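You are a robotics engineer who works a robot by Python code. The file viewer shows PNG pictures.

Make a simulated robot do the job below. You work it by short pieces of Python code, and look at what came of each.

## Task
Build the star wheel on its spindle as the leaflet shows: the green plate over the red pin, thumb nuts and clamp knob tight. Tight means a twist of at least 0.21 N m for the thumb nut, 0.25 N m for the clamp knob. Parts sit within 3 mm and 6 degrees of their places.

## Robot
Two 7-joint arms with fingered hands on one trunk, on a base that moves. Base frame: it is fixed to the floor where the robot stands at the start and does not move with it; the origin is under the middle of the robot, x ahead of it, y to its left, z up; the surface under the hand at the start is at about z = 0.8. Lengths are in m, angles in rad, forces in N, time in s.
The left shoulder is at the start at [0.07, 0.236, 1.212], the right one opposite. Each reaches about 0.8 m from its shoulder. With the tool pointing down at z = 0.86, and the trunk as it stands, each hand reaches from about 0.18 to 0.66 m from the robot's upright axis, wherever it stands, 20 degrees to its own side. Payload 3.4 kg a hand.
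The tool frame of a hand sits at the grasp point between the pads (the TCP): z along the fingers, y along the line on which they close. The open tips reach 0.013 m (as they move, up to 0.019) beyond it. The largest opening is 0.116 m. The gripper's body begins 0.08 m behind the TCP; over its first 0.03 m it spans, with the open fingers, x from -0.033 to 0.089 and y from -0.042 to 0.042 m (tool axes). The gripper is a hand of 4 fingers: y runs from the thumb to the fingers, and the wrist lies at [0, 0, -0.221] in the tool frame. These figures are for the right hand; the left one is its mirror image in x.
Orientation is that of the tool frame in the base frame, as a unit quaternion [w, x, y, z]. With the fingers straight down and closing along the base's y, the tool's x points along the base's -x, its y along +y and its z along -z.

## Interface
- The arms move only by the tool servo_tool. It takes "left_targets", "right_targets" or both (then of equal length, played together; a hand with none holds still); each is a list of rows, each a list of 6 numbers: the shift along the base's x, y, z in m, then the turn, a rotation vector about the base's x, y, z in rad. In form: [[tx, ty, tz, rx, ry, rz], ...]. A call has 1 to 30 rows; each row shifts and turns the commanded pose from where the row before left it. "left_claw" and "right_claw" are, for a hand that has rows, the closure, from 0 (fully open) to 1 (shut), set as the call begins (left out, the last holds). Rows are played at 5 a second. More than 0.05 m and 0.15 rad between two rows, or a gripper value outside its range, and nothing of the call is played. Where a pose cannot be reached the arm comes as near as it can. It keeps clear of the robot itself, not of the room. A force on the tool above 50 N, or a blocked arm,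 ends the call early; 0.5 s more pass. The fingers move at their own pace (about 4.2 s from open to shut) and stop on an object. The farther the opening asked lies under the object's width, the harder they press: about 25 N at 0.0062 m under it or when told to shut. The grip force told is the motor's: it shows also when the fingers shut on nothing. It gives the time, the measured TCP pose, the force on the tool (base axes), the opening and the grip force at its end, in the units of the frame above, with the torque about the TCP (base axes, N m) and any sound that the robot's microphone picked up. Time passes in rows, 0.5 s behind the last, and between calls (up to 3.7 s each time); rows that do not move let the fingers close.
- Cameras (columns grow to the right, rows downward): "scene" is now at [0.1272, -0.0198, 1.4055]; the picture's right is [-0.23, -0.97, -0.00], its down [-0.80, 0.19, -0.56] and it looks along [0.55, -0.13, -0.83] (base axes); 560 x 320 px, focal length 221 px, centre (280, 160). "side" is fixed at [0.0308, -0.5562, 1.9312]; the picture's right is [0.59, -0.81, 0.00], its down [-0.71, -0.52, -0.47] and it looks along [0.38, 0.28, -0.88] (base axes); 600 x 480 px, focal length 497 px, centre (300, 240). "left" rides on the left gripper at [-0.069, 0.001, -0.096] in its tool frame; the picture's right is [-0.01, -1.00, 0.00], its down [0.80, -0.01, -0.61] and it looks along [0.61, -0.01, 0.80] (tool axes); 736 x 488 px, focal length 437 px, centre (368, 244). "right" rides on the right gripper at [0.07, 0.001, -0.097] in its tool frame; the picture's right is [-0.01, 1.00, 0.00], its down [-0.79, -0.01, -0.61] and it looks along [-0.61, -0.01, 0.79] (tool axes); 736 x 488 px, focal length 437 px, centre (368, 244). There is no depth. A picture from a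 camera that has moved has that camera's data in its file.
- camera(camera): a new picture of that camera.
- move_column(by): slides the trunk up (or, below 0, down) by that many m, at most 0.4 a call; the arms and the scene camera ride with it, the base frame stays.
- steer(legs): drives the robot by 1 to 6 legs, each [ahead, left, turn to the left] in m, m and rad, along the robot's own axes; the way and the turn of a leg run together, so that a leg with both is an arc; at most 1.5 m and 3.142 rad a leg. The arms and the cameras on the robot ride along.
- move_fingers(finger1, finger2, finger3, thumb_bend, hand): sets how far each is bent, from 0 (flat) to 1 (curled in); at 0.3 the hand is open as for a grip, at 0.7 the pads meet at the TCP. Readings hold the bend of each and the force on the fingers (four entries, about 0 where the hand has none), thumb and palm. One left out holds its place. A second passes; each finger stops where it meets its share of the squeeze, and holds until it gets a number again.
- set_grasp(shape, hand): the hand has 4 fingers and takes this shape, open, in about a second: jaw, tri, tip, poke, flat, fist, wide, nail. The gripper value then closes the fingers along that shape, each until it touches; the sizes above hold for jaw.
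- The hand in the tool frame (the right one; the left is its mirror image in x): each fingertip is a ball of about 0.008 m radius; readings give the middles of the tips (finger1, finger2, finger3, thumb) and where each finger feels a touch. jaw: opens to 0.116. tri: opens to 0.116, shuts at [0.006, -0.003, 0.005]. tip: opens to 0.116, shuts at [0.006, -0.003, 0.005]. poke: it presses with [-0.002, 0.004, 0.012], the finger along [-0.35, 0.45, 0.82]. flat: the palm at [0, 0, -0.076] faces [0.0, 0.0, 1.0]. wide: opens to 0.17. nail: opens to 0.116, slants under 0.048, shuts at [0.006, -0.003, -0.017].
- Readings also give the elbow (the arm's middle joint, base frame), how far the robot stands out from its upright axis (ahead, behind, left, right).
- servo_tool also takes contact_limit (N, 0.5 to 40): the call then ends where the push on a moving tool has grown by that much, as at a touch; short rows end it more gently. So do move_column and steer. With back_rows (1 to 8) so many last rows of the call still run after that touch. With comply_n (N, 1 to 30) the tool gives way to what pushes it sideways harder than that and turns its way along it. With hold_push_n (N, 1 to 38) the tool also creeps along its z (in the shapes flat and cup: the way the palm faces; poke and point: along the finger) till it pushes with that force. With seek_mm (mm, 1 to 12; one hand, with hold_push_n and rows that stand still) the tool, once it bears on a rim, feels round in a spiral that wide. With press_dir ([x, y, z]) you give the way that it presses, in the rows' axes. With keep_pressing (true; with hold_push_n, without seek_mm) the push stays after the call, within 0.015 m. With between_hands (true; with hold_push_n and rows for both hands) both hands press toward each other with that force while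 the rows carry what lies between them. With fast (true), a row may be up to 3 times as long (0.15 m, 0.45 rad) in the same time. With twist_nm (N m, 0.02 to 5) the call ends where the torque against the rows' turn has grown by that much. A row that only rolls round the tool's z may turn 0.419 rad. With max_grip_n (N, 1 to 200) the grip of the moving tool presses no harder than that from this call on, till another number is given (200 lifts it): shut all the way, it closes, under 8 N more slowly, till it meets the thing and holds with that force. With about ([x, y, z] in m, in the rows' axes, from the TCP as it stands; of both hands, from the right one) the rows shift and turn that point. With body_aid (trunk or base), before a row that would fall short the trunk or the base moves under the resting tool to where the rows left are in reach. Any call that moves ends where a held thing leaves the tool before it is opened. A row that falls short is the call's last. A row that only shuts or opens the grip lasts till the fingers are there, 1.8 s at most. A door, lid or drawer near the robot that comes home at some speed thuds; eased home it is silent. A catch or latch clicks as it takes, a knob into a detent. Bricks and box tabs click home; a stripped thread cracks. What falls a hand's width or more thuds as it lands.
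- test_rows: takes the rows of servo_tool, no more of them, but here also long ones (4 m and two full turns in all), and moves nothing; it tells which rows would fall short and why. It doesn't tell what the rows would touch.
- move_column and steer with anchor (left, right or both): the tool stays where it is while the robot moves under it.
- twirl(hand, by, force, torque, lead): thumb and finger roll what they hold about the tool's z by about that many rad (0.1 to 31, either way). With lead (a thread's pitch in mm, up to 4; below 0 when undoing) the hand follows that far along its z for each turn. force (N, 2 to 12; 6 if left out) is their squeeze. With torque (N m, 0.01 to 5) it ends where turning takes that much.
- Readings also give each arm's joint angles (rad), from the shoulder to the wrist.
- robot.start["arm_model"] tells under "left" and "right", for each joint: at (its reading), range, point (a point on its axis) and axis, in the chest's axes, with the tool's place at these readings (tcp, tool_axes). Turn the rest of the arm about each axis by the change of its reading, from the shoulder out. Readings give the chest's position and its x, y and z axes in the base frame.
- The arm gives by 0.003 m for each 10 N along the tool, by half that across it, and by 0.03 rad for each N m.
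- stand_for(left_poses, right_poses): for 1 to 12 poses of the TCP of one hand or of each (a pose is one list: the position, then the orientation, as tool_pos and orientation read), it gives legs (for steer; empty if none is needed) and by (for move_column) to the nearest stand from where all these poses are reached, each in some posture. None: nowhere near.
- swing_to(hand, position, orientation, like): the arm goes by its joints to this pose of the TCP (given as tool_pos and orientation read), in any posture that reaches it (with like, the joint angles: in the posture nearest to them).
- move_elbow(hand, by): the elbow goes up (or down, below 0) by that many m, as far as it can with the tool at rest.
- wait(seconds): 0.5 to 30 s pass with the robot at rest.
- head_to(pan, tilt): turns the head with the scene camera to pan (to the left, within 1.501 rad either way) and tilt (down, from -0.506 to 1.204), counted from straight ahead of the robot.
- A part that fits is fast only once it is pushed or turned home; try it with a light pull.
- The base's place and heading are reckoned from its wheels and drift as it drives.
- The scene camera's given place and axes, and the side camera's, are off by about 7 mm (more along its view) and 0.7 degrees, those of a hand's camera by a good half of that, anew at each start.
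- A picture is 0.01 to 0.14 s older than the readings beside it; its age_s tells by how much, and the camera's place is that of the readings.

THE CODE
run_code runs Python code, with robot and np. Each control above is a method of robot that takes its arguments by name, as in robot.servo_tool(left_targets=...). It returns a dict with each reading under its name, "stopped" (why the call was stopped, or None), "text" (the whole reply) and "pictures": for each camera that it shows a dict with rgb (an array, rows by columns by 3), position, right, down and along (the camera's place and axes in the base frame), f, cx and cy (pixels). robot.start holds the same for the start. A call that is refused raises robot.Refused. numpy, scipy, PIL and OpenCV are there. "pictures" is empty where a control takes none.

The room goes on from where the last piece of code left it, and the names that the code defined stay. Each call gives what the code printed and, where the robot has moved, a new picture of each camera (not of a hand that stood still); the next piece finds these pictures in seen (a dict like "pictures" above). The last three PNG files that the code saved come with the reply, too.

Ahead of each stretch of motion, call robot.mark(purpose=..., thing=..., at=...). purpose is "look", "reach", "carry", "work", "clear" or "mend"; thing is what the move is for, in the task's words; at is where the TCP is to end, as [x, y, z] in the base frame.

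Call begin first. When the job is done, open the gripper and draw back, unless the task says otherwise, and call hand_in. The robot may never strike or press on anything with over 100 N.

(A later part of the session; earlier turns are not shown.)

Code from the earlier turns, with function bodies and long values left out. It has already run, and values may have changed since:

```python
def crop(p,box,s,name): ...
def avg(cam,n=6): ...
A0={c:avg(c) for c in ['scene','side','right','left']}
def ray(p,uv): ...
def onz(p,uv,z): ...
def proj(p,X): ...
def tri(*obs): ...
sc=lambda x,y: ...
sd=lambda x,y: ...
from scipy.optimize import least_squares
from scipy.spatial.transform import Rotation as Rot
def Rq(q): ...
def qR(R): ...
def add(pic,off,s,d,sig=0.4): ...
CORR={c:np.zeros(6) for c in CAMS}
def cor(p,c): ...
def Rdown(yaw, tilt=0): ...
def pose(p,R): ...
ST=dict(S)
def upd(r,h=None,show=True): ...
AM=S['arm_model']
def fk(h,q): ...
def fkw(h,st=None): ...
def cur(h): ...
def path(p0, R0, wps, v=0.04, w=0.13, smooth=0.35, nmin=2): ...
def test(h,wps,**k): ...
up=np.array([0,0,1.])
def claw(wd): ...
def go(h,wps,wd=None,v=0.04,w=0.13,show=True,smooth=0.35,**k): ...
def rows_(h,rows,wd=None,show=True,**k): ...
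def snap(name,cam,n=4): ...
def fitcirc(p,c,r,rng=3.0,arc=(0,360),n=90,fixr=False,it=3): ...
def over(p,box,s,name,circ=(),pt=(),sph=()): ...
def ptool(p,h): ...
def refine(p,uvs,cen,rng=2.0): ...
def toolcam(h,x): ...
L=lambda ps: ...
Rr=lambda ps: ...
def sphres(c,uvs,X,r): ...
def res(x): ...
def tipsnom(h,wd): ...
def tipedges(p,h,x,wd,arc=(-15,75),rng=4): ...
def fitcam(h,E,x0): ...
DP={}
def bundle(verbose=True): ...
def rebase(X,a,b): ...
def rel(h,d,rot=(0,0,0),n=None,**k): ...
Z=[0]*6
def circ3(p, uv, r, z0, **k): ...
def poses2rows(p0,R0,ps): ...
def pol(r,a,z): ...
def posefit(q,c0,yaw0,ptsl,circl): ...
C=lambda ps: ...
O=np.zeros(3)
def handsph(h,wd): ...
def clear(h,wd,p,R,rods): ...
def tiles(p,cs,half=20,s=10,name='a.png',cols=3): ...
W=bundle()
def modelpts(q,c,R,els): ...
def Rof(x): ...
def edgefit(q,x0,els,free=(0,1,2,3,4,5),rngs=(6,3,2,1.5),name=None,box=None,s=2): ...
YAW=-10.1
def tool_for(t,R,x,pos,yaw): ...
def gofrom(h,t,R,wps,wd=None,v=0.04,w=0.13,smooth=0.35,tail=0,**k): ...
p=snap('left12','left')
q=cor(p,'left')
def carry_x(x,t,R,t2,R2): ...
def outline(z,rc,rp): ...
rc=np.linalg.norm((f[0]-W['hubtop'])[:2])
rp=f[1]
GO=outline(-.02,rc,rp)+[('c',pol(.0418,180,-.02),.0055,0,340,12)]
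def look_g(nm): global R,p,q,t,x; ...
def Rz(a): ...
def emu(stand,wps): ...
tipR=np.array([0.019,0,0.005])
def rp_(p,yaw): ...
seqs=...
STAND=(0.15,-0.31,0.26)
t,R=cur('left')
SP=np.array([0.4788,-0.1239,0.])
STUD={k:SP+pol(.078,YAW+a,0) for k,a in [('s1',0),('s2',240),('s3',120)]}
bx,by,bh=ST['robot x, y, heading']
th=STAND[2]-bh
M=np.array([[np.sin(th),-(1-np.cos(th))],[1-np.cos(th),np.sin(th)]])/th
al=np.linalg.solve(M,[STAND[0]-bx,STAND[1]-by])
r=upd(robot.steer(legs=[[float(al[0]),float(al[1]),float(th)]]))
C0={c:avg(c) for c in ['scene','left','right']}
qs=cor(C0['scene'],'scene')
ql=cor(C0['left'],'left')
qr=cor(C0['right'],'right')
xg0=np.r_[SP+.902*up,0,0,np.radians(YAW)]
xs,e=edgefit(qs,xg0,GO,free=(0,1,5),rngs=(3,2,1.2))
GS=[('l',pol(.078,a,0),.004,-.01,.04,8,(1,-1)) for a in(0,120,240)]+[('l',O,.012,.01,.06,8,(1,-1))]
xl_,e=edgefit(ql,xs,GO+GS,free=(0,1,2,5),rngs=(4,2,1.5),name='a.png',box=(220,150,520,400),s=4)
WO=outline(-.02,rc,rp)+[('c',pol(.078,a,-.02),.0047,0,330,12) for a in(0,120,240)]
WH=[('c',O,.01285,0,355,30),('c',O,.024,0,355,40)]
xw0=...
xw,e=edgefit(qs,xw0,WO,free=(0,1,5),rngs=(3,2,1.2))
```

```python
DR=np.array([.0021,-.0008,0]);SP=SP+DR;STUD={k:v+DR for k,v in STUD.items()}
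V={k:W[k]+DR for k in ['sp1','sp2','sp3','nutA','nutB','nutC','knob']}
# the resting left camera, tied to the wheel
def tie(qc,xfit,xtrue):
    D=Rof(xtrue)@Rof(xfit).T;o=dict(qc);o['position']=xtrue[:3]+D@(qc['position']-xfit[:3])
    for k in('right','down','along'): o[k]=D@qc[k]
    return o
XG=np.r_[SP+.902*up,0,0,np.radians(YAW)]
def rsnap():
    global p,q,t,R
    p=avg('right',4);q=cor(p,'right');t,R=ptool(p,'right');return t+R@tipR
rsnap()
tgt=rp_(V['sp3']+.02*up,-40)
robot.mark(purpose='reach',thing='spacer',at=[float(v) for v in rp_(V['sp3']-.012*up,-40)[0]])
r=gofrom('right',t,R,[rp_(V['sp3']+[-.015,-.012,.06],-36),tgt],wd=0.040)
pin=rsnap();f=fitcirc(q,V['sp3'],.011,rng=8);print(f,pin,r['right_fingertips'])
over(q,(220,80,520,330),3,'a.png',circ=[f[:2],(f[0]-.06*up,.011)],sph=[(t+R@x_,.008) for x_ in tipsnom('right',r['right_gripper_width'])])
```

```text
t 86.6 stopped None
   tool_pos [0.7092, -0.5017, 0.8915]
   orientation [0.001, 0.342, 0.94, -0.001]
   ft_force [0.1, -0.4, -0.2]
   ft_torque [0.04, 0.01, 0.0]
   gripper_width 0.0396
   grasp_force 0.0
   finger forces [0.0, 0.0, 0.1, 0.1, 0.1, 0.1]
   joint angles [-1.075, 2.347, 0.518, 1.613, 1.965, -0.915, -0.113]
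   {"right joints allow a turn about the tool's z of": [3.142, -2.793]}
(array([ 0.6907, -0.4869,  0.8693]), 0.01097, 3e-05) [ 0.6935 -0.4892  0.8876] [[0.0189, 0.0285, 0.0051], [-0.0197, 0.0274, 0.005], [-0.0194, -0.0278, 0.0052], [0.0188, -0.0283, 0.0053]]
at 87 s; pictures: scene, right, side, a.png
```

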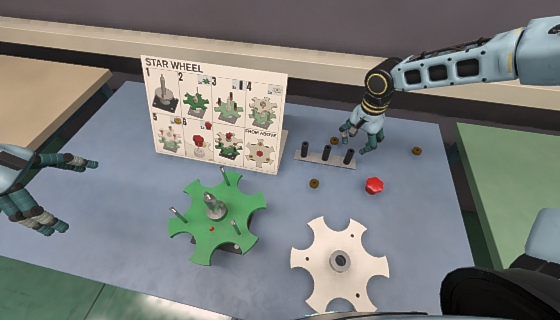

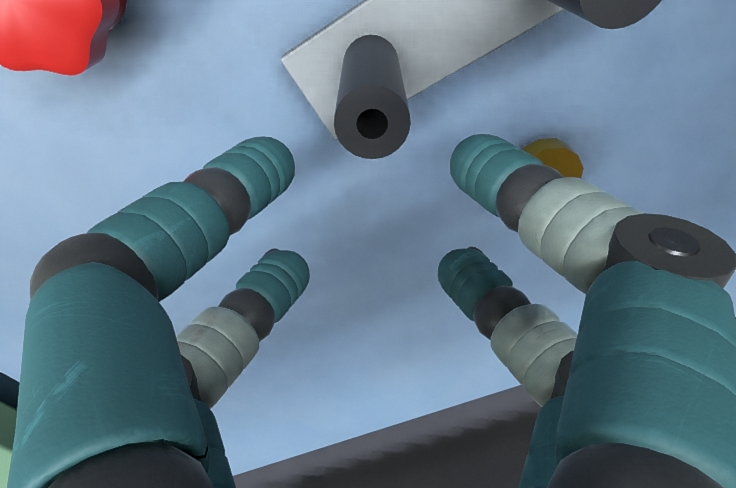

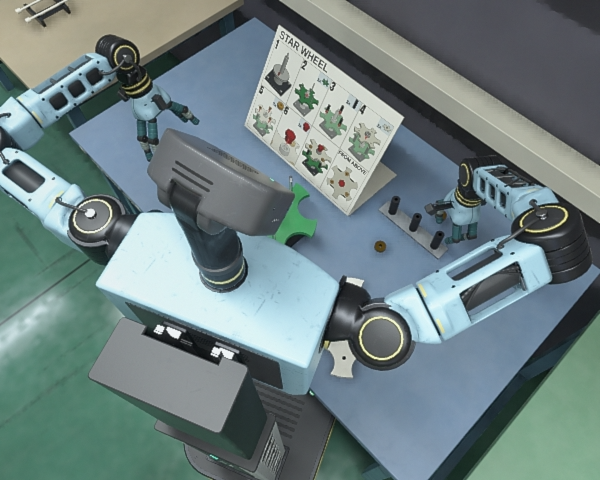

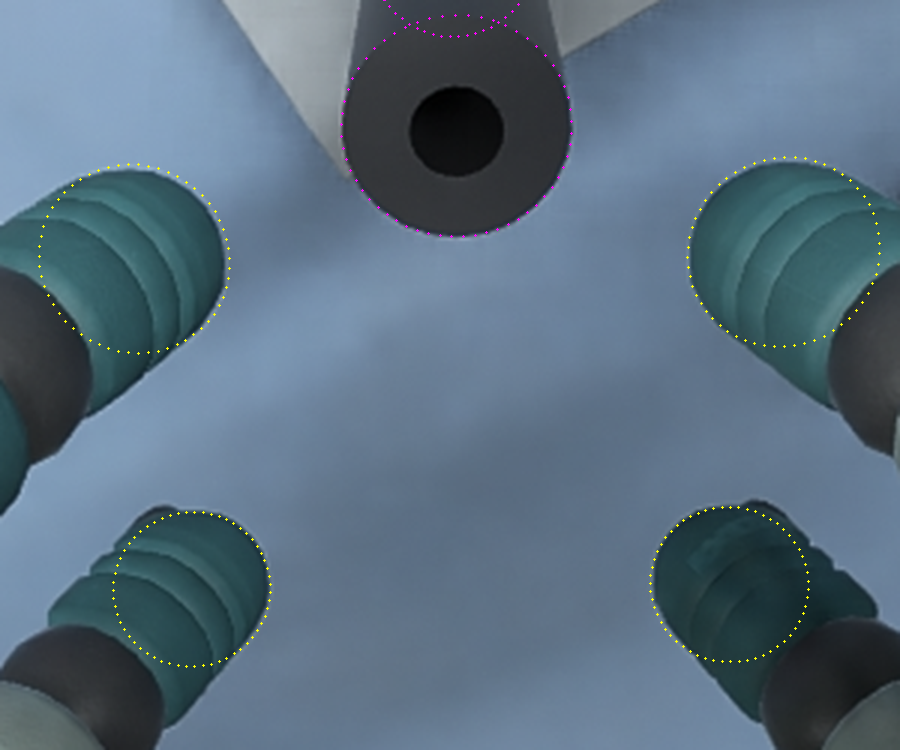

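```python
tipR=np.array([0.0187,0,0.005])
pin=t+R@tipR
d=f[0]-.013*up-pin
r=rows_('right',[np.r_[d[:2]*.6,d[2]*.3,0,0,0],np.r_[d[:2]*.4,d[2]*.45,0,0,0],np.r_[0,0,d[2]*.25,0,0,0]],wd=0.032)
pin=rsnap();f=fitcirc(q,f[0],.011,rng=8);f2=fitcirc(q,f[0],.0046,rng=3);print(f,f2,pin,R.T@(f[0]-pin))
```

```text
t 88.1 stopped None
   tool_pos [0.7034, -0.4994, 0.8597]
   orientation [0.003, 0.341, 0.94, 0.001]
   ft_force [0.6, 0.1, -0.8]
   ft_torque [-0.02, 0.0, -0.05]
   gripper_width 0.0316
   grasp_force 0.1
   finger forces [0.0, 0.0, 0.1, 0.0, 0.1, 0.1]
   joint angles [-1.155, 2.374, 0.517, 1.592, 1.943, -0.841, -0.093]
   {"right joints allow a turn about the tool's z of": [3.142, -2.793]}
(array([ 0.6902, -0.4853,  0.8693]), 0.0109, 4e-05) (array([ 0.6902, -0.4854,  0.8693]), 0.00447, 2e-05) [ 0.689  -0.4859  0.8553] [-0.0006  0.0012 -0.014 ]
at 88 s; pictures: scene, right, side
```

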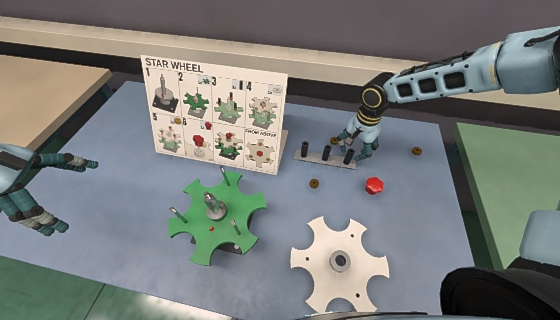

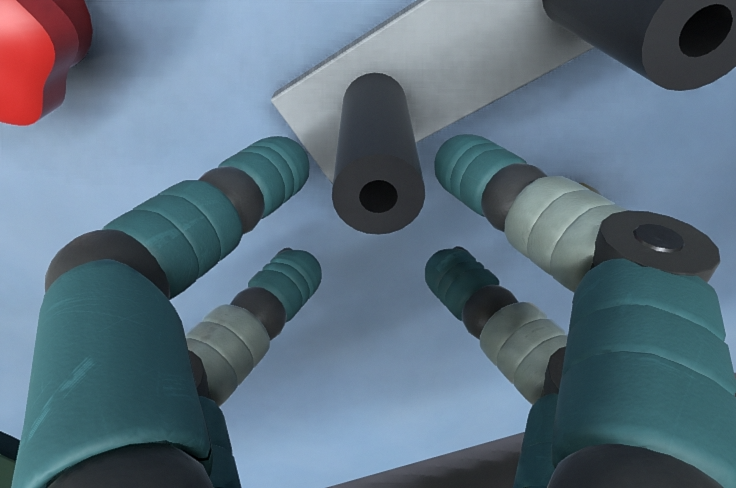

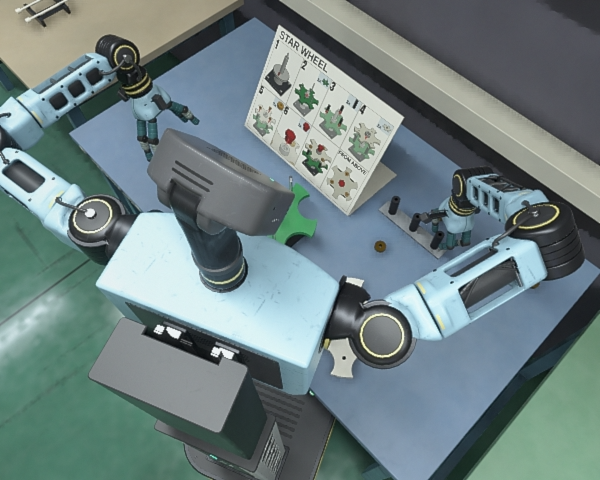

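```python
def slide(q,f,rad): return q['position']+(f[0]-q['position'])*rad/f[1]
d=slide(q,f,.01097)-pin
r=rows_('right',[np.r_[d[:2],0,0,0,0]]+[Z]*5,wd=0.0,max_grip_n=10);print(r['right_fingertips'])
pin=rsnap()
SEL=[('c',O,.011,0,350,36),('c',O,.0045,0,340,18),('l',O,.011,-.056,-.03,10,(1,-1))]
def spfit(q,x0,name=None,rngs=(5,3,2,1.5)):
    a=np.degrees(np.arctan2(*(q['position']-x0[:3])[[1,0]]))-np.degrees(x0[5])
    return edgefit(q,x0,SEL+[('c',-.06*up,.011,a-75,a+75,20)],free=(0,1,2,3,4),rngs=rngs,name=name,box=(250,0,500,260),s=4)
x,e=spfit(q,np.r_[pin+.013*up,0,0,0],'a.png');print(x[:3],np.degrees(x[3:]),e,R.T@(x[:3]-t))
```

```text
t 90.0 stopped None
   tool_pos [0.7046, -0.4983, 0.86]
   orientation [0.003, 0.341, 0.94, 0.001]
   ft_force [-0.1, 0.0, -0.2]
   ft_torque [0.02, 0.0, 0.01]
   gripper_width 0.0101
   grasp_force 9.9
   finger forces [8.5, 0.0, 0.1, 0.0, 8.5, 0.0]
   joint angles [-1.157, 2.375, 0.518, 1.588, 1.944, -0.843, -0.094]
   {'left_mean force': [0.07, 0.26, 0.19], 'right_mean force': [0.17, -0.04, -0.03], 'right_touch': [[0.0184, 0.0092, 0.004], None, None, [0.0189, -0.0115, 0.0044]], "right joints allow a turn about the tool's z of": [3.142, -2.793]}
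[[0.0186, 0.0147, 0.0041], [-0.0195, 0.0071, 0.0052], [-0.019, -0.0044, 0.0051], [0.0199, -0.0156, 0.0043]]
[ 0.6913 -0.4876  0.8692] [0.1708 0.2705 0.    ] (0.1, 88, 94) [ 0.0179 -0.0007 -0.0082]
at 90 s; pictures: scene, right, side, a.png
```

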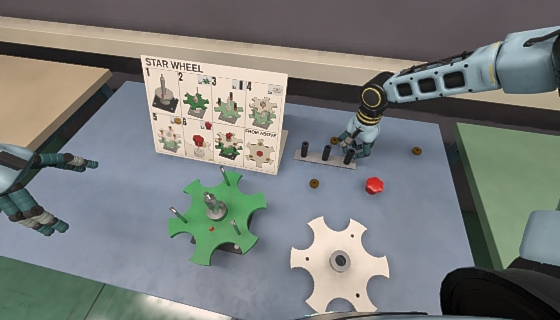

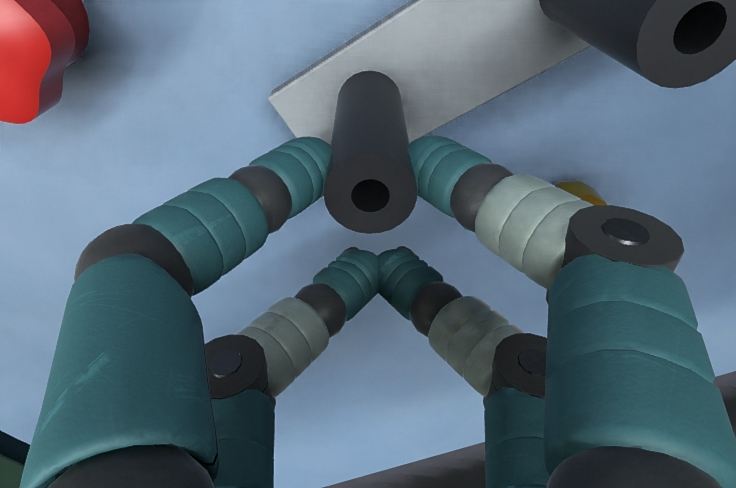

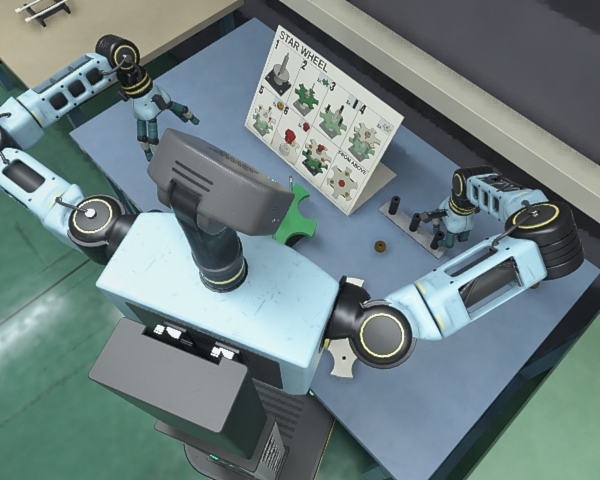

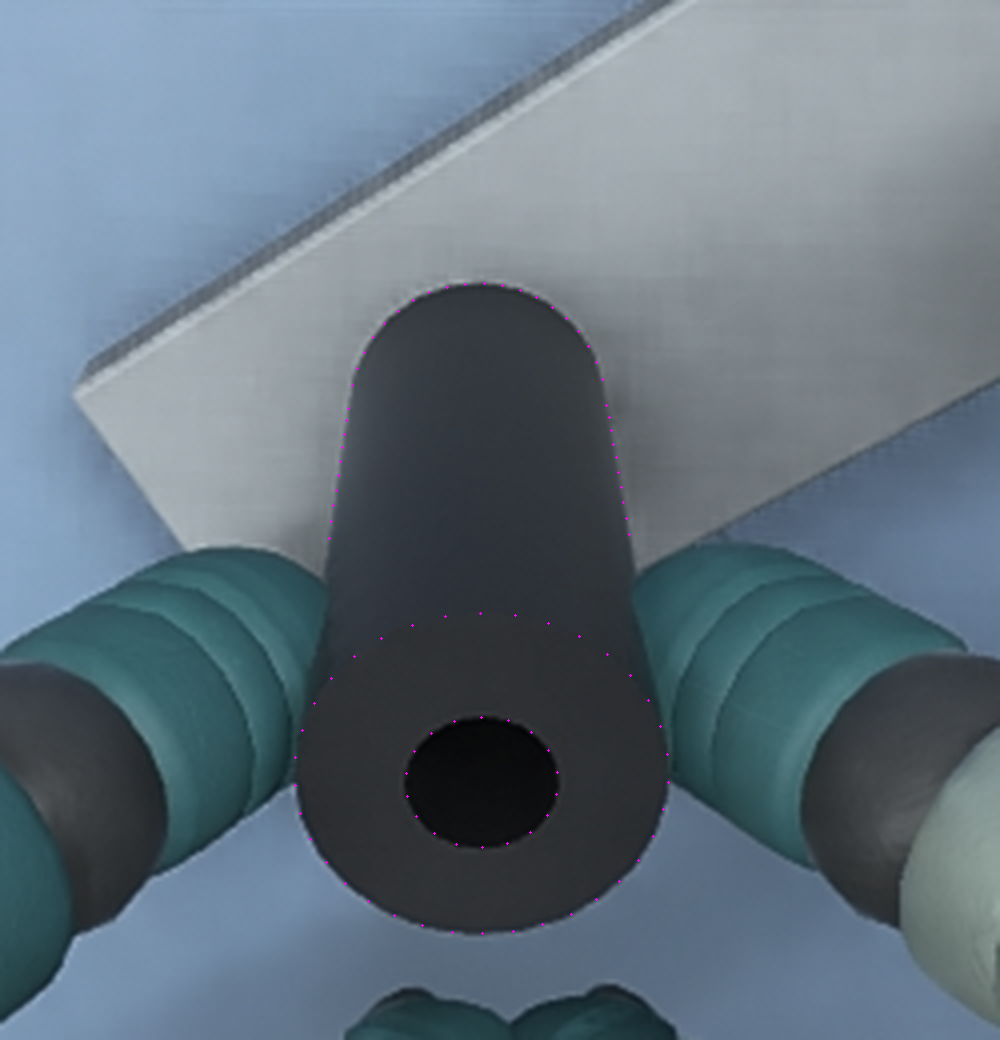

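```python
robot.mark(purpose='carry',thing='spacer',at=[float(v) for v in rp_(STUD['s3']+.929*up,-40)[0]])
def ob(pos,yaw=0): return tool_for(t,R,x,pos,yaw)
wps=[(t+.085*up,R),ob((.545,-.21,1.075)),ob(STUD['s3']+1.078*up),ob(STUD['s3']+1.040*up)]
rw=path(t+.012*up,R,wps,v=.04,smooth=.3);rw=[[0,0,.004,0,0,0],[0,0,.008,0,0,0]]+rw
print(len(rw),robot.test_rows(right_targets=rw)['text'])
r=rows_('right',rw)
def sp_look(stud):
    global x,ql,pl
    t0,R0=t,R;rsnap();x0=carry_x(x,t0,R0,t,R);x0[5]=0
    x,e=spfit(q,x0);print('spacer in hand',R.T@(x[:3]-t),np.degrees(x[3:5]),e)
    xg,e=edgefit(q,XG,GO,free=(0,1,2,5),rngs=(8,4,2,1.5),name='a.png',s=1.5);print('green by right cam',xg[:3]-XG[:3],np.degrees(xg[5]),e)
    bot=x[:3]+Rof(x)@[0,0,-.06];st=xg[:3]+Rof(xg)@(Rof(XG).T@(STUD[stud]+.970*up-XG[:3]))
    print('stud top - spacer bottom',st-bot)
    pl=avg('left',4);ql=cor(pl,'left');xl_,e=edgefit(ql,XG,GO,free=(0,1,2,5),rngs=(5,2,1.5));ql=tie(ql,xl_,XG)
    off=xg[:3]-XG[:3];u=proj(ql,STUD[stud]+.975*up).astype(int)
    over(ql,(u[0]-60,u[1]-60,u[0]+60,u[1]+60),7,'b.png',circ=[(bot-off,.011),(STUD[stud]+.970*up,.003)])
    u=proj(q,bot).astype(int)
    over(q,(u[0]-70,u[1]-95,u[0]+70,u[1]+45),6,'c.png',circ=[(bot,.011),(st,.003),(st-.02*up,.004),(st-.088*up,.004)])
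    return st-bot
dd=sp_look('s3')
```

```text
20 right hand would fall short: row 12, 13, 14, 15, 16, 17, 18, 19 (row 12: joint 1, 2 at its end (1 is at the shoulder); short by 0.03 m and 0.0 rad; another posture of the arm reaches the last pose; with body_aid the robot looks for a place from which the rows are in reach)
right fingertips at the last pose, as now bent (base frame): [[0.463, -0.039, 1.027], [0.487, -0.069, 1.026], [0.48, -0.078, 1.026], [0.443, -0.062, 1.027]]
t 93.6 stopped None
   tool_pos [0.5927, -0.2902, 1.0379]
   orientation [0.003, 0.341, 0.94, 0.002]
   ft_force [0.7, -0.2, -0.7]
   ft_torque [0.02, -0.01, -0.01]
   gripper_width 0.01
   grasp_force 10.3
   finger forces [9.0, 0.1, 0.1, 0.1, 9.0, 0.0]
   joint angles [-1.161, 2.559, 1.255, 1.861, 1.868, -1.4, 0.585]
   {'right_touch': [[0.0181, 0.0107, 0.0039], None, None, [0.0187, -0.0117, 0.0031]], 'right hand out of reach, approached as far as the arm can': 'row 12 (row 12: joint 1, 2 at its end (1 is at the shoulder); short by 0.027 m and 0.0 rad)', "right joints allow a turn about the tool's z of": [2.443, -3.491]}
spacer in hand [ 0.0179 -0.0005 -0.0084] [0.0407 0.1391] (0.11, 91, 94)
numpy/_core/fromnumeric.py:3860: RuntimeWarning: Mean of empty slice.
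  return _methods._mean(a, axis=axis, dtype=dtype,
numpy/_core/_methods.py:144: RuntimeWarning: invalid value encountered in scalar divide
  ret = ret.dtype.type(ret / rcount)
green by right cam [0. 0. 0.] -10.1 (nan, 0, 138)
stud top - spacer bottom [-0.124   0.2276 -0.0182]
at 94 s; pictures: scene, right, side, a.png, b.png, c.png
```

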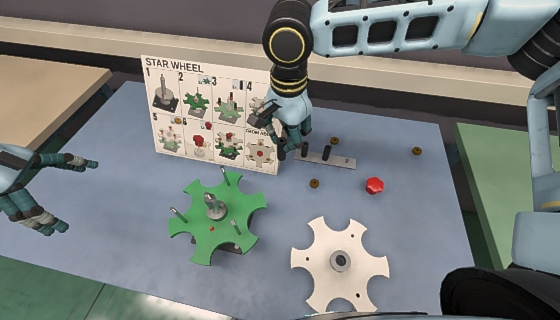

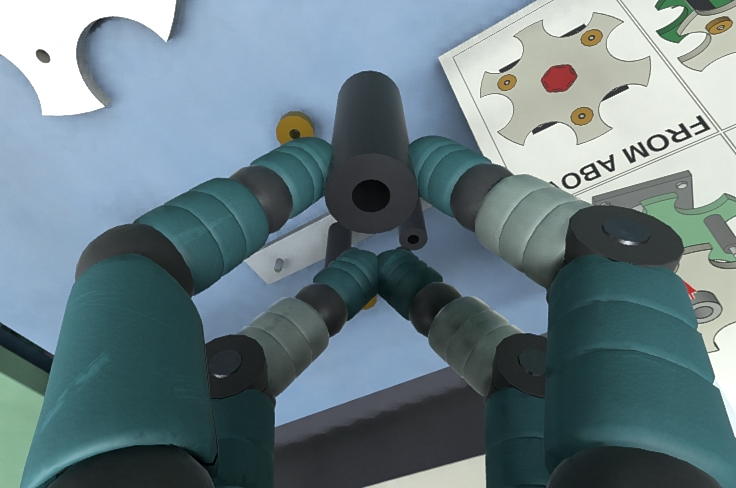

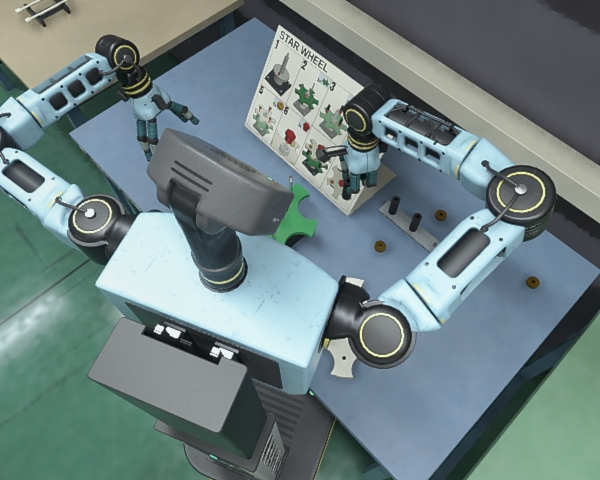

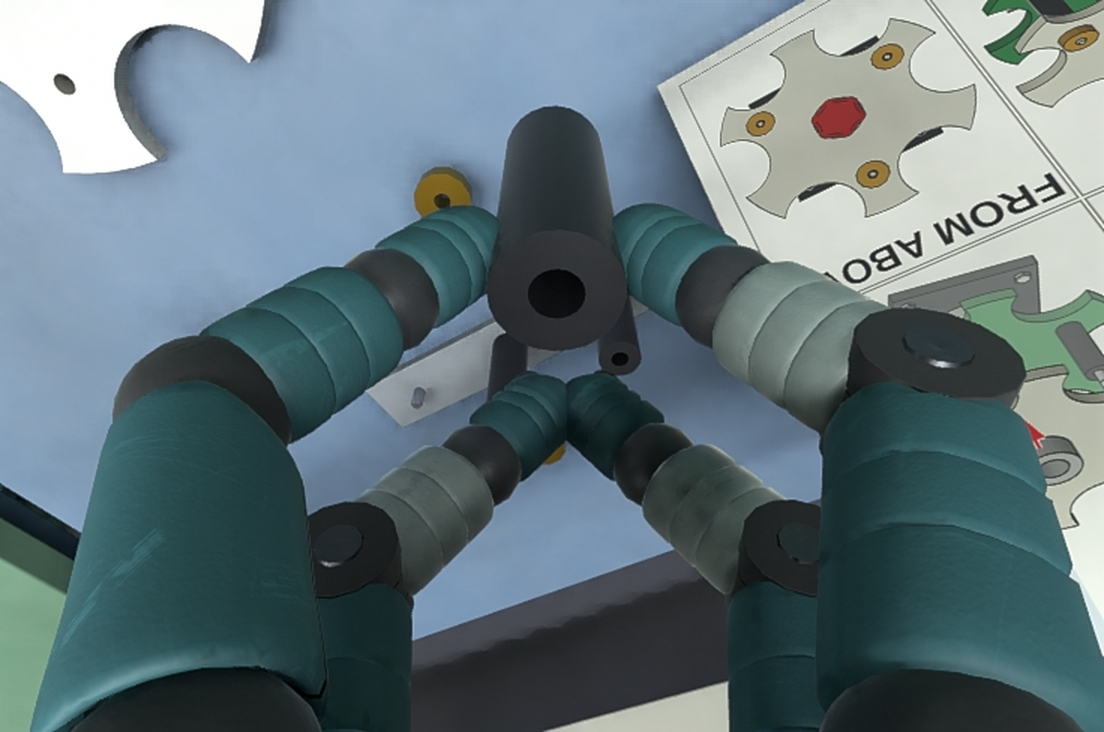

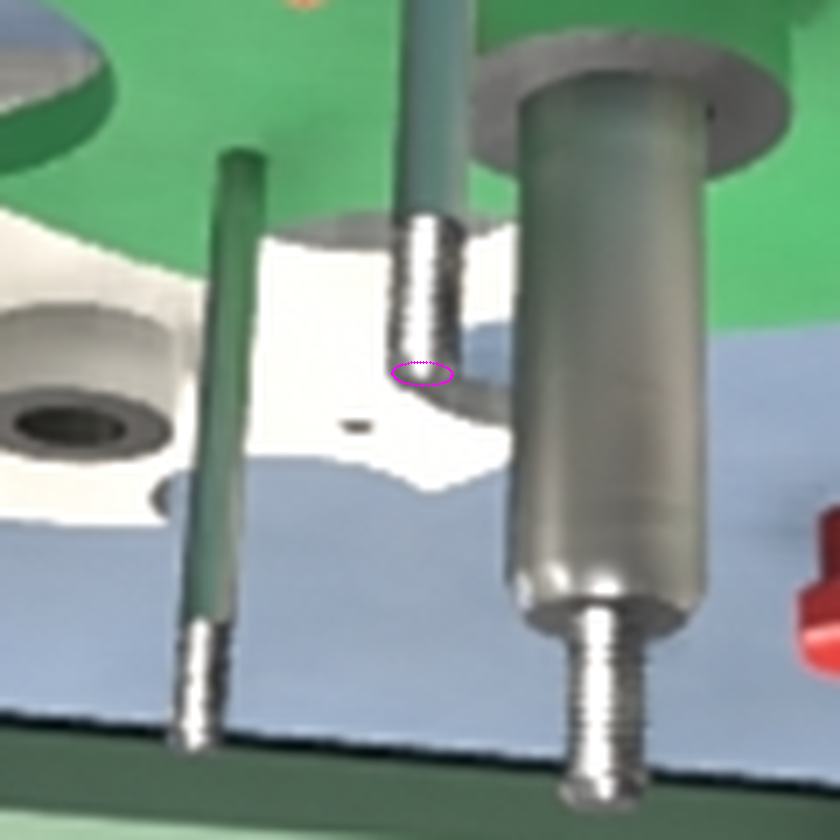

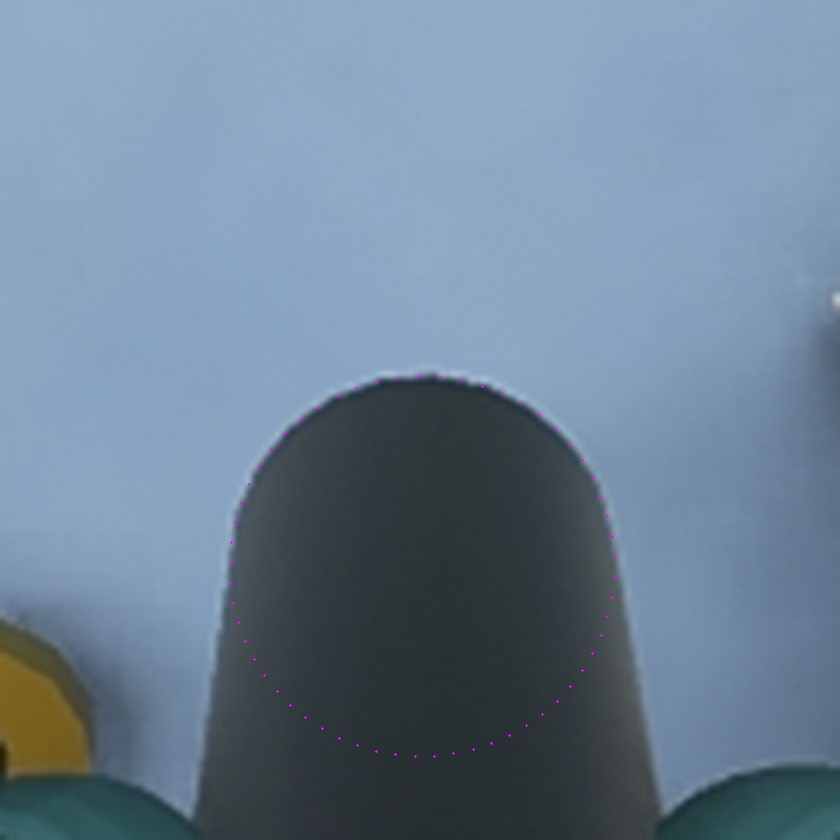

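```python
def fkq(h,qj):
    p_,R_,P_=fk(h,qj);C=np.array(ST['chest axes']).T;o=np.array(ST['chest position'])
    return C@p_+o,C@R_,[C@v+o for v in P_]
def ik(h,pos,Rt,q0,wreg=.02):
    lo,hi=np.array(AM[h]['range']).T
    def res(qj):
        p_,R_,_=fkq(h,qj);return np.r_[(p_-pos)*10,Rot.from_matrix(R_@Rt.T).as_rotvec()*3,(qj-q0)*wreg]
    s=least_squares(res,np.clip(q0,lo+.02,hi-.02),bounds=(lo,hi));return s.x,np.abs(s.fun[:6]).max()
qa=np.array(ST['right_joint angles'])
for tg,like in [(rp_(STUD['s3']+1.10*up,-40),[1.9,.1,-1.5,1.2,1.5,-1.7,.6]),(rp_(STUD['s3']+1.10*up,-40),[1.4,.1,-1.0,1.2,1.1,-1.9,.6]),(rp_((.54,-.25,1.08),-40),[1.2,.5,-1.0,1.8,1.1,-1.9,.6])]:
    qb,e=ik('right',*tg,np.array(like));print(qb,e)
    for u in np.linspace(0,1,9):
        p_,R_,P_=fkq('right',qa+(qb-qa)*u);print('  ',p_,R_[:,2],'elbow',P_[3])
```

```text
[ 1.7854 -0.2448 -1.4208  1.2157  1.7342 -1.7298  0.878 ] 4.575042121646167e-05
   [ 0.5902 -0.2877  1.0391] [ 0.0093 -0.002  -1.    ] elbow [ 0.5275 -0.5829  1.304 ]
   [ 0.6978 -0.4582  1.1016] [ 0.1527 -0.0377 -0.9876] elbow [ 0.4651 -0.6807  1.3302]
   [ 0.7101 -0.6003  1.1127] [ 0.1737  0.0845 -0.9812] elbow [ 0.4    -0.7517  1.2902]
   [ 0.6964 -0.6389  1.0568] [ 0.1379  0.3495 -0.9268] elbow [ 0.3724 -0.7755  1.2039]
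   [ 0.6991 -0.5526  1.0005] [ 0.0204  0.6236 -0.7815] elbow [ 0.3996 -0.7437  1.1177]
   [ 0.6935 -0.3871  1.0062] [-0.2038  0.7403 -0.6407] elbow [ 0.4643 -0.6643  1.0783]
   [ 0.6375 -0.2199  1.0617] [-0.4187  0.6202 -0.6634] elbow [ 0.5251 -0.5585  1.1066]
   [ 0.5413 -0.1087  1.1048] [-0.3925  0.3243 -0.8607] elbow [ 0.5406 -0.4513  1.186 ]
   [ 0.4687 -0.0634  1.105 ] [ 0.  0. -1.] elbow [ 0.4943 -0.3626  1.2739]
[ 1.481  -0.3401 -1.0929  1.2159  1.2935 -2.0071  0.8616] 6.549864572597618e-05
   [ 0.5902 -0.2877  1.0391] [ 0.0093 -0.002  -1.    ] elbow [ 0.5275 -0.5829  1.304 ]
   [ 0.7015 -0.4652  1.0997] [ 0.1665 -0.0727 -0.9834] elbow [ 0.4677 -0.6818  1.3242]
   [ 0.71   -0.6218  1.1063] [ 0.1664 -0.0134 -0.986 ] elbow [ 0.4026 -0.7527  1.2823]
   [ 0.6842 -0.6787  1.0387] [ 0.0956  0.201  -0.9749] elbow [ 0.3688 -0.7762  1.1948]
   [ 0.6766 -0.6085  0.9585] [-0.03    0.4628 -0.886 ] elbow [ 0.3848 -0.744   1.102 ]
   [ 0.6777 -0.4484  0.9373] [-0.2249  0.6029 -0.7655] elbow [ 0.4395 -0.6628  1.0479]
   [ 0.6456 -0.2708  0.9863] [-0.4049  0.5208 -0.7516] elbow [ 0.4981 -0.5522  1.057 ]
   [ 0.5656 -0.1361  1.0583] [-0.373   0.2665 -0.8888] elbow [ 0.5213 -0.438   1.1214]
   [ 0.4687 -0.0634  1.105 ] [ 0.  0. -1.] elbow [ 0.4868 -0.3426  1.2053]
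[ 1.3818  0.4272 -1.0825  1.8697  1.5179 -2.0071  0.7767] 8.286015411362868e-05
   [ 0.5902 -0.2877  1.0391] [ 0.0093 -0.002  -1.    ] elbow [ 0.5275 -0.5829  1.304 ]
   [ 0.6696 -0.4307  1.0856] [ 0.1389 -0.1244 -0.9825] elbow [ 0.4781 -0.6602  1.335 ]
   [ 0.6804 -0.5538  1.1084] [ 0.1353 -0.1367 -0.9814] elbow [ 0.4217 -0.7251  1.3221]
   [ 0.6593 -0.6184  1.0872] [ 0.0735 -0.0244 -0.997 ] elbow [ 0.3819 -0.7657  1.2705]
   [ 0.6412 -0.6076  1.0441] [-0.0078  0.1547 -0.9879] elbow [ 0.3754 -0.7741  1.2001]
   [ 0.6338 -0.5336  1.0158] [-0.1052  0.2996 -0.9483] elbow [ 0.4055 -0.7483  1.1383]
   [ 0.6225 -0.4294  1.0217] [-0.1924  0.3247 -0.9261] elbow [ 0.4595 -0.6933  1.1092]
   [ 0.594  -0.331   1.0522] [-0.1873  0.2082 -0.96  ] elbow [ 0.5148 -0.6194  1.1246]
   [ 0.5543 -0.262   1.085 ] [ 0.  0. -1.] elbow [ 0.5474 -0.5392  1.1796]
at 94 s; pictures: none, as the robot has not moved
```

```python
tg=rp_((.525,-.235,1.085),-40)
qb,e=ik('right',*tg,np.array([1.8,.4,-1.5,1.8,1.7,-1.7,.8]));print(qb,e)
for u in np.linspace(0,1,9):
    p_,R_,P_=fkq('right',qa+(qb-qa)*u);print('  ',p_,R_[:,2],'elbow',P_[3])
try:
    r=upd(robot.swing_to(hand='right',position=[float(v) for v in tg[0]],orientation=[float(v) for v in qR(tg[1])],like=[float(v) for v in qb]),'right')
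except robot.Refused as ex: print('refused',ex)
```

```text
[ 1.7632  0.471  -1.4692  1.8652  1.7915 -1.697   0.8059] 2.0316747863513562e-05
   [ 0.5902 -0.2877  1.0391] [ 0.0093 -0.002  -1.    ] elbow [ 0.5275 -0.5829  1.304 ]
   [ 0.6708 -0.4298  1.0891] [ 0.1421 -0.1002 -0.9848] elbow [ 0.4733 -0.6609  1.342 ]
   [ 0.6826 -0.5475  1.1138] [ 0.154  -0.0644 -0.986 ] elbow [ 0.413  -0.7269  1.3299]
   [ 0.6661 -0.5979  1.0936] [ 0.1174  0.1046 -0.9876] elbow [ 0.3751 -0.7673  1.2759]
   [ 0.6546 -0.5662  1.0581] [ 0.0477  0.3253 -0.9444] elbow [ 0.3776 -0.7735  1.2066]
   [ 0.6456 -0.4737  1.0457] [-0.0691  0.4771 -0.8761] elbow [ 0.4192 -0.7451  1.1554]
   [ 0.6188 -0.3646  1.0628] [-0.1915  0.4697 -0.8618] elbow [ 0.4799 -0.6896  1.1475]
   [ 0.5731 -0.2817  1.0841] [-0.2015  0.2907 -0.9354] elbow [ 0.5299 -0.6197  1.1894]
   [ 0.5393 -0.247   1.09  ] [ 0.  0. -1.] elbow [ 0.5438 -0.5486  1.2671]
refused it found no way there; nothing moved
at 94 s; pictures: scene, side
```

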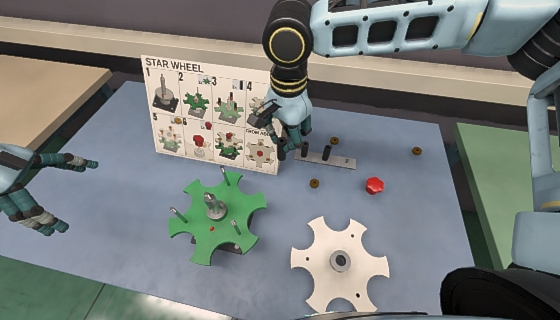

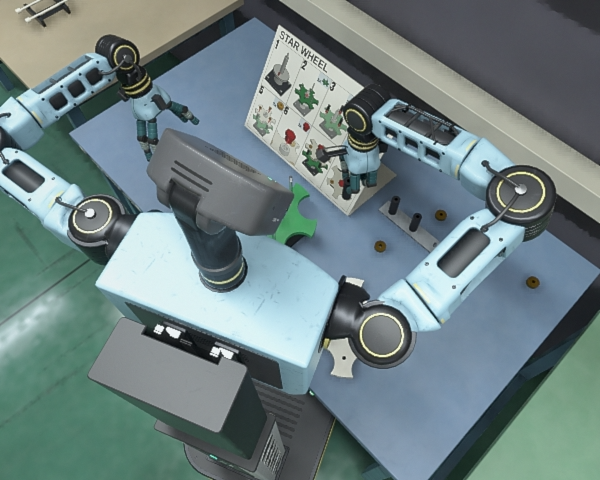

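```python
pa=fkq('right',qa)[0]
for pos in [(.54,-.33,1.06),(.53,-.38,1.05),(.53,-.42,1.05),(.53,-.46,1.04),(.50,-.40,1.05),(.55,-.52,1.03)]:
  for j1 in [1.3,1.7]:
    tg=rp_(pos,-40);qb,e=ik('right',*tg,np.array([j1,.9,-1.3,2.1,1.7,-1.6,.5]))
    us=np.linspace(0,1,21);Pp=np.array([fkq('right',qa+(qb-qa)*u)[0] for u in us]);d_=tg[0]-pa
    s_=np.clip((Pp-pa)@d_/(d_@d_),0,1)
    print(pos,qb.round(2),'seg',np.linalg.norm(Pp-pa-s_[:,None]*d_,axis=1).max().round(3),'same',np.linalg.norm(Pp-pa-us[:,None]*d_,axis=1).max().round(3),'zmin',Pp[:,2].min().round(3),'xmax',Pp[:,0].max().round(3))
```

```text
(0.54, -0.33, 1.06) [ 1.51  0.8  -1.27  2.1   1.67 -1.81  0.69] seg 0.275 same 0.301 zmin 1.037 xmax 0.671
(0.54, -0.33, 1.06) [ 1.66  0.83 -1.42  2.1   1.73 -1.72  0.68] seg 0.274 same 0.3 zmin 1.039 xmax 0.672
(0.53, -0.38, 1.05) [ 1.46  1.01 -1.24  2.24  1.68 -1.79  0.63] seg 0.225 same 0.275 zmin 1.039 xmax 0.663
(0.53, -0.38, 1.05) [ 1.63  1.03 -1.41  2.24  1.73 -1.71  0.61] seg 0.227 same 0.278 zmin 1.039 xmax 0.665
(0.53, -0.42, 1.05) [ 1.44  1.17 -1.2   2.3   1.7  -1.79  0.52] seg 0.19 same 0.257 zmin 1.039 xmax 0.659
(0.53, -0.42, 1.05) [ 1.62  1.19 -1.39  2.3   1.73 -1.72  0.51] seg 0.194 same 0.264 zmin 1.039 xmax 0.661
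(0.53, -0.46, 1.04) [ 1.4   1.35 -1.2   2.35  1.69 -1.74  0.39] seg 0.163 same 0.245 zmin 1.039 xmax 0.657
(0.53, -0.46, 1.04) [ 1.59  1.36 -1.4   2.35  1.71 -1.7   0.39] seg 0.171 same 0.254 zmin 1.039 xmax 0.659
(0.5, -0.4, 1.05) [ 1.45  1.11 -1.2   2.38  1.72 -1.78  0.66] seg 0.206 same 0.256 zmin 1.039 xmax 0.654
(0.5, -0.4, 1.05) [ 1.63  1.14 -1.39  2.38  1.76 -1.71  0.65] seg 0.21 same 0.261 zmin 1.039 xmax 0.656
(0.55, -0.52, 1.03) [ 1.37  1.54 -1.22  2.29  1.67 -1.69  0.14] seg 0.137 same 0.238 zmin 1.035 xmax 0.663
(0.55, -0.52, 1.03) [ 1.57  1.54 -1.42  2.29  1.67 -1.68  0.14] seg 0.146 same 0.252 zmin 1.035 xmax 0.666
at 94 s; pictures: none, as the robot has not moved
```

```python
for pos in [(.53,-.425,1.05),(.53,-.46,1.045),(.55,-.50,1.045),(.59,-.53,1.05),(.62,-.56,1.06)]:
    tg=rp_(pos,-40);qb,e=ik('right',*tg,np.array([1.5,.9,-1.3,2.1,1.7,-1.6,.5]))
    robot.mark(purpose='mend',thing='spacer',at=[float(v) for v in tg[0]])
    try:
        r=upd(robot.swing_to(hand='right',position=[float(v) for v in tg[0]],orientation=[float(v) for v in qR(tg[1])],like=[float(v) for v in qb]),'right');break
    except robot.Refused as ex: print(pos,'refused',ex)
t0,R0=t,R;rsnap();x0=carry_x(x,t0,R0,t,R);x0[5]=0
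x,e=spfit(q,x0);print('spacer in hand',R.T@(x[:3]-t),np.degrees(x[3:5]),e)
wps=[ob((.50,-.21,1.075)),ob(STUD['s3']+1.078*up),ob(STUD['s3']+1.040*up)]
rw=path(t,R,wps,v=.04,smooth=.3)
print(len(rw),robot.test_rows(right_targets=rw)['text'])
```

```text
t 97.7 stopped None
   tool_pos [0.5441, -0.4383, 1.0548]
   orientation [0.001, 0.342, 0.94, -0.002]
   ft_force [-1.1, -0.1, -0.7]
   ft_torque [0.01, -0.06, -0.01]
   gripper_width 0.0096
   grasp_force 10.0
   finger forces [9.2, 0.0, 0.0, 0.0, 9.2, 0.0]
   joint angles [1.478, 1.187, -1.239, 2.314, 1.709, -1.777, 0.524]
   {'right_touch': [[0.0179, 0.0091, 0.0039], None, None, [0.0186, -0.0111, 0.0048]]}
spacer in hand [ 0.0179 -0.0009 -0.0081] [ 0.4797 -0.0334] (0.09, 88, 94)
13 every row is in reach
right fingertips at the last pose, as now bent (base frame): [[0.464, -0.038, 1.027], [0.488, -0.069, 1.027], [0.481, -0.077, 1.027], [0.443, -0.063, 1.027]]
at 98 s; pictures: scene, right, side
```

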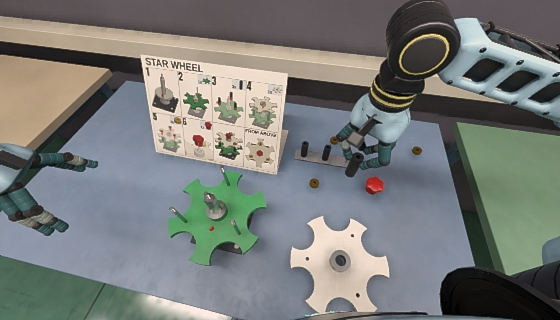

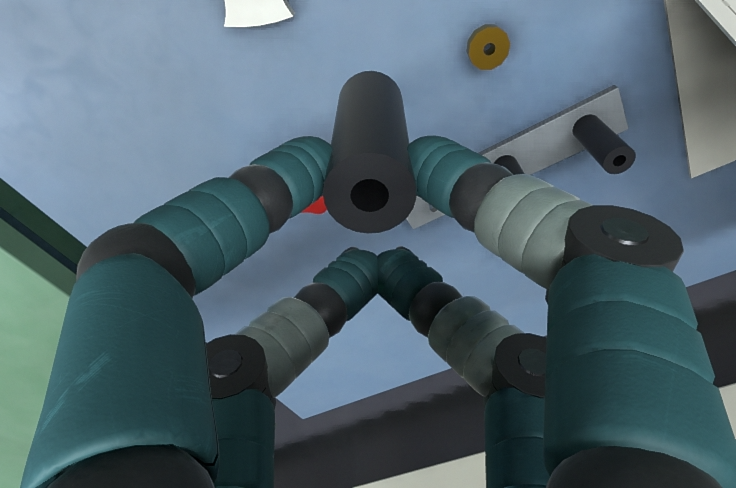

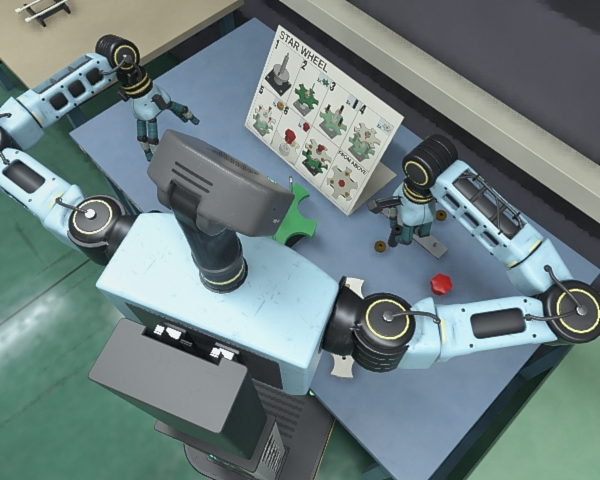

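```python
def safe(h,rw,**k):
    rw=[[float(v) for v in x_] for x_ in rw]
    tx=robot.test_rows(**{h+'_targets':rw})['text']
    assert tx.startswith('every row'),tx
    return rows_(h,rw,**k)
robot.mark(purpose='carry',thing='spacer',at=[float(v) for v in rp_(STUD['s3']+.929*up,-40)[0]])
r=safe('right',rw)
dd=sp_look('s3')
```

```text
t 100.8 stopped None
   tool_pos [0.4673, -0.0616, 1.0316]
   orientation [0.0, 0.342, 0.94, -0.003]
   ft_force [0.0, -0.5, -0.6]
   ft_torque [-0.02, 0.0, 0.01]
   gripper_width 0.0096
   grasp_force 9.9
   finger forces [9.2, 0.0, 0.1, 0.1, 9.2, 0.2]
   joint angles [1.625, -0.241, -1.494, 1.279, 1.604, -1.649, 0.913]
   {'right_touch': [[0.0181, 0.0089, 0.0037], None, None, [0.0191, -0.0106, 0.0053]], "right joints allow a turn about the tool's z of": [2.094, -3.84]}
spacer in hand [ 0.0179 -0.001  -0.0081] [0.598  0.0629] (0.1, 90, 94)
green by right cam [-0.0009  0.0014  0.0008] -9.913178929069247 (0.36, 86, 138)
stud top - spacer bottom [ 0.    -0.001 -0.009]
at 101 s; pictures: scene, right, side, a.png, b.png, c.png
```

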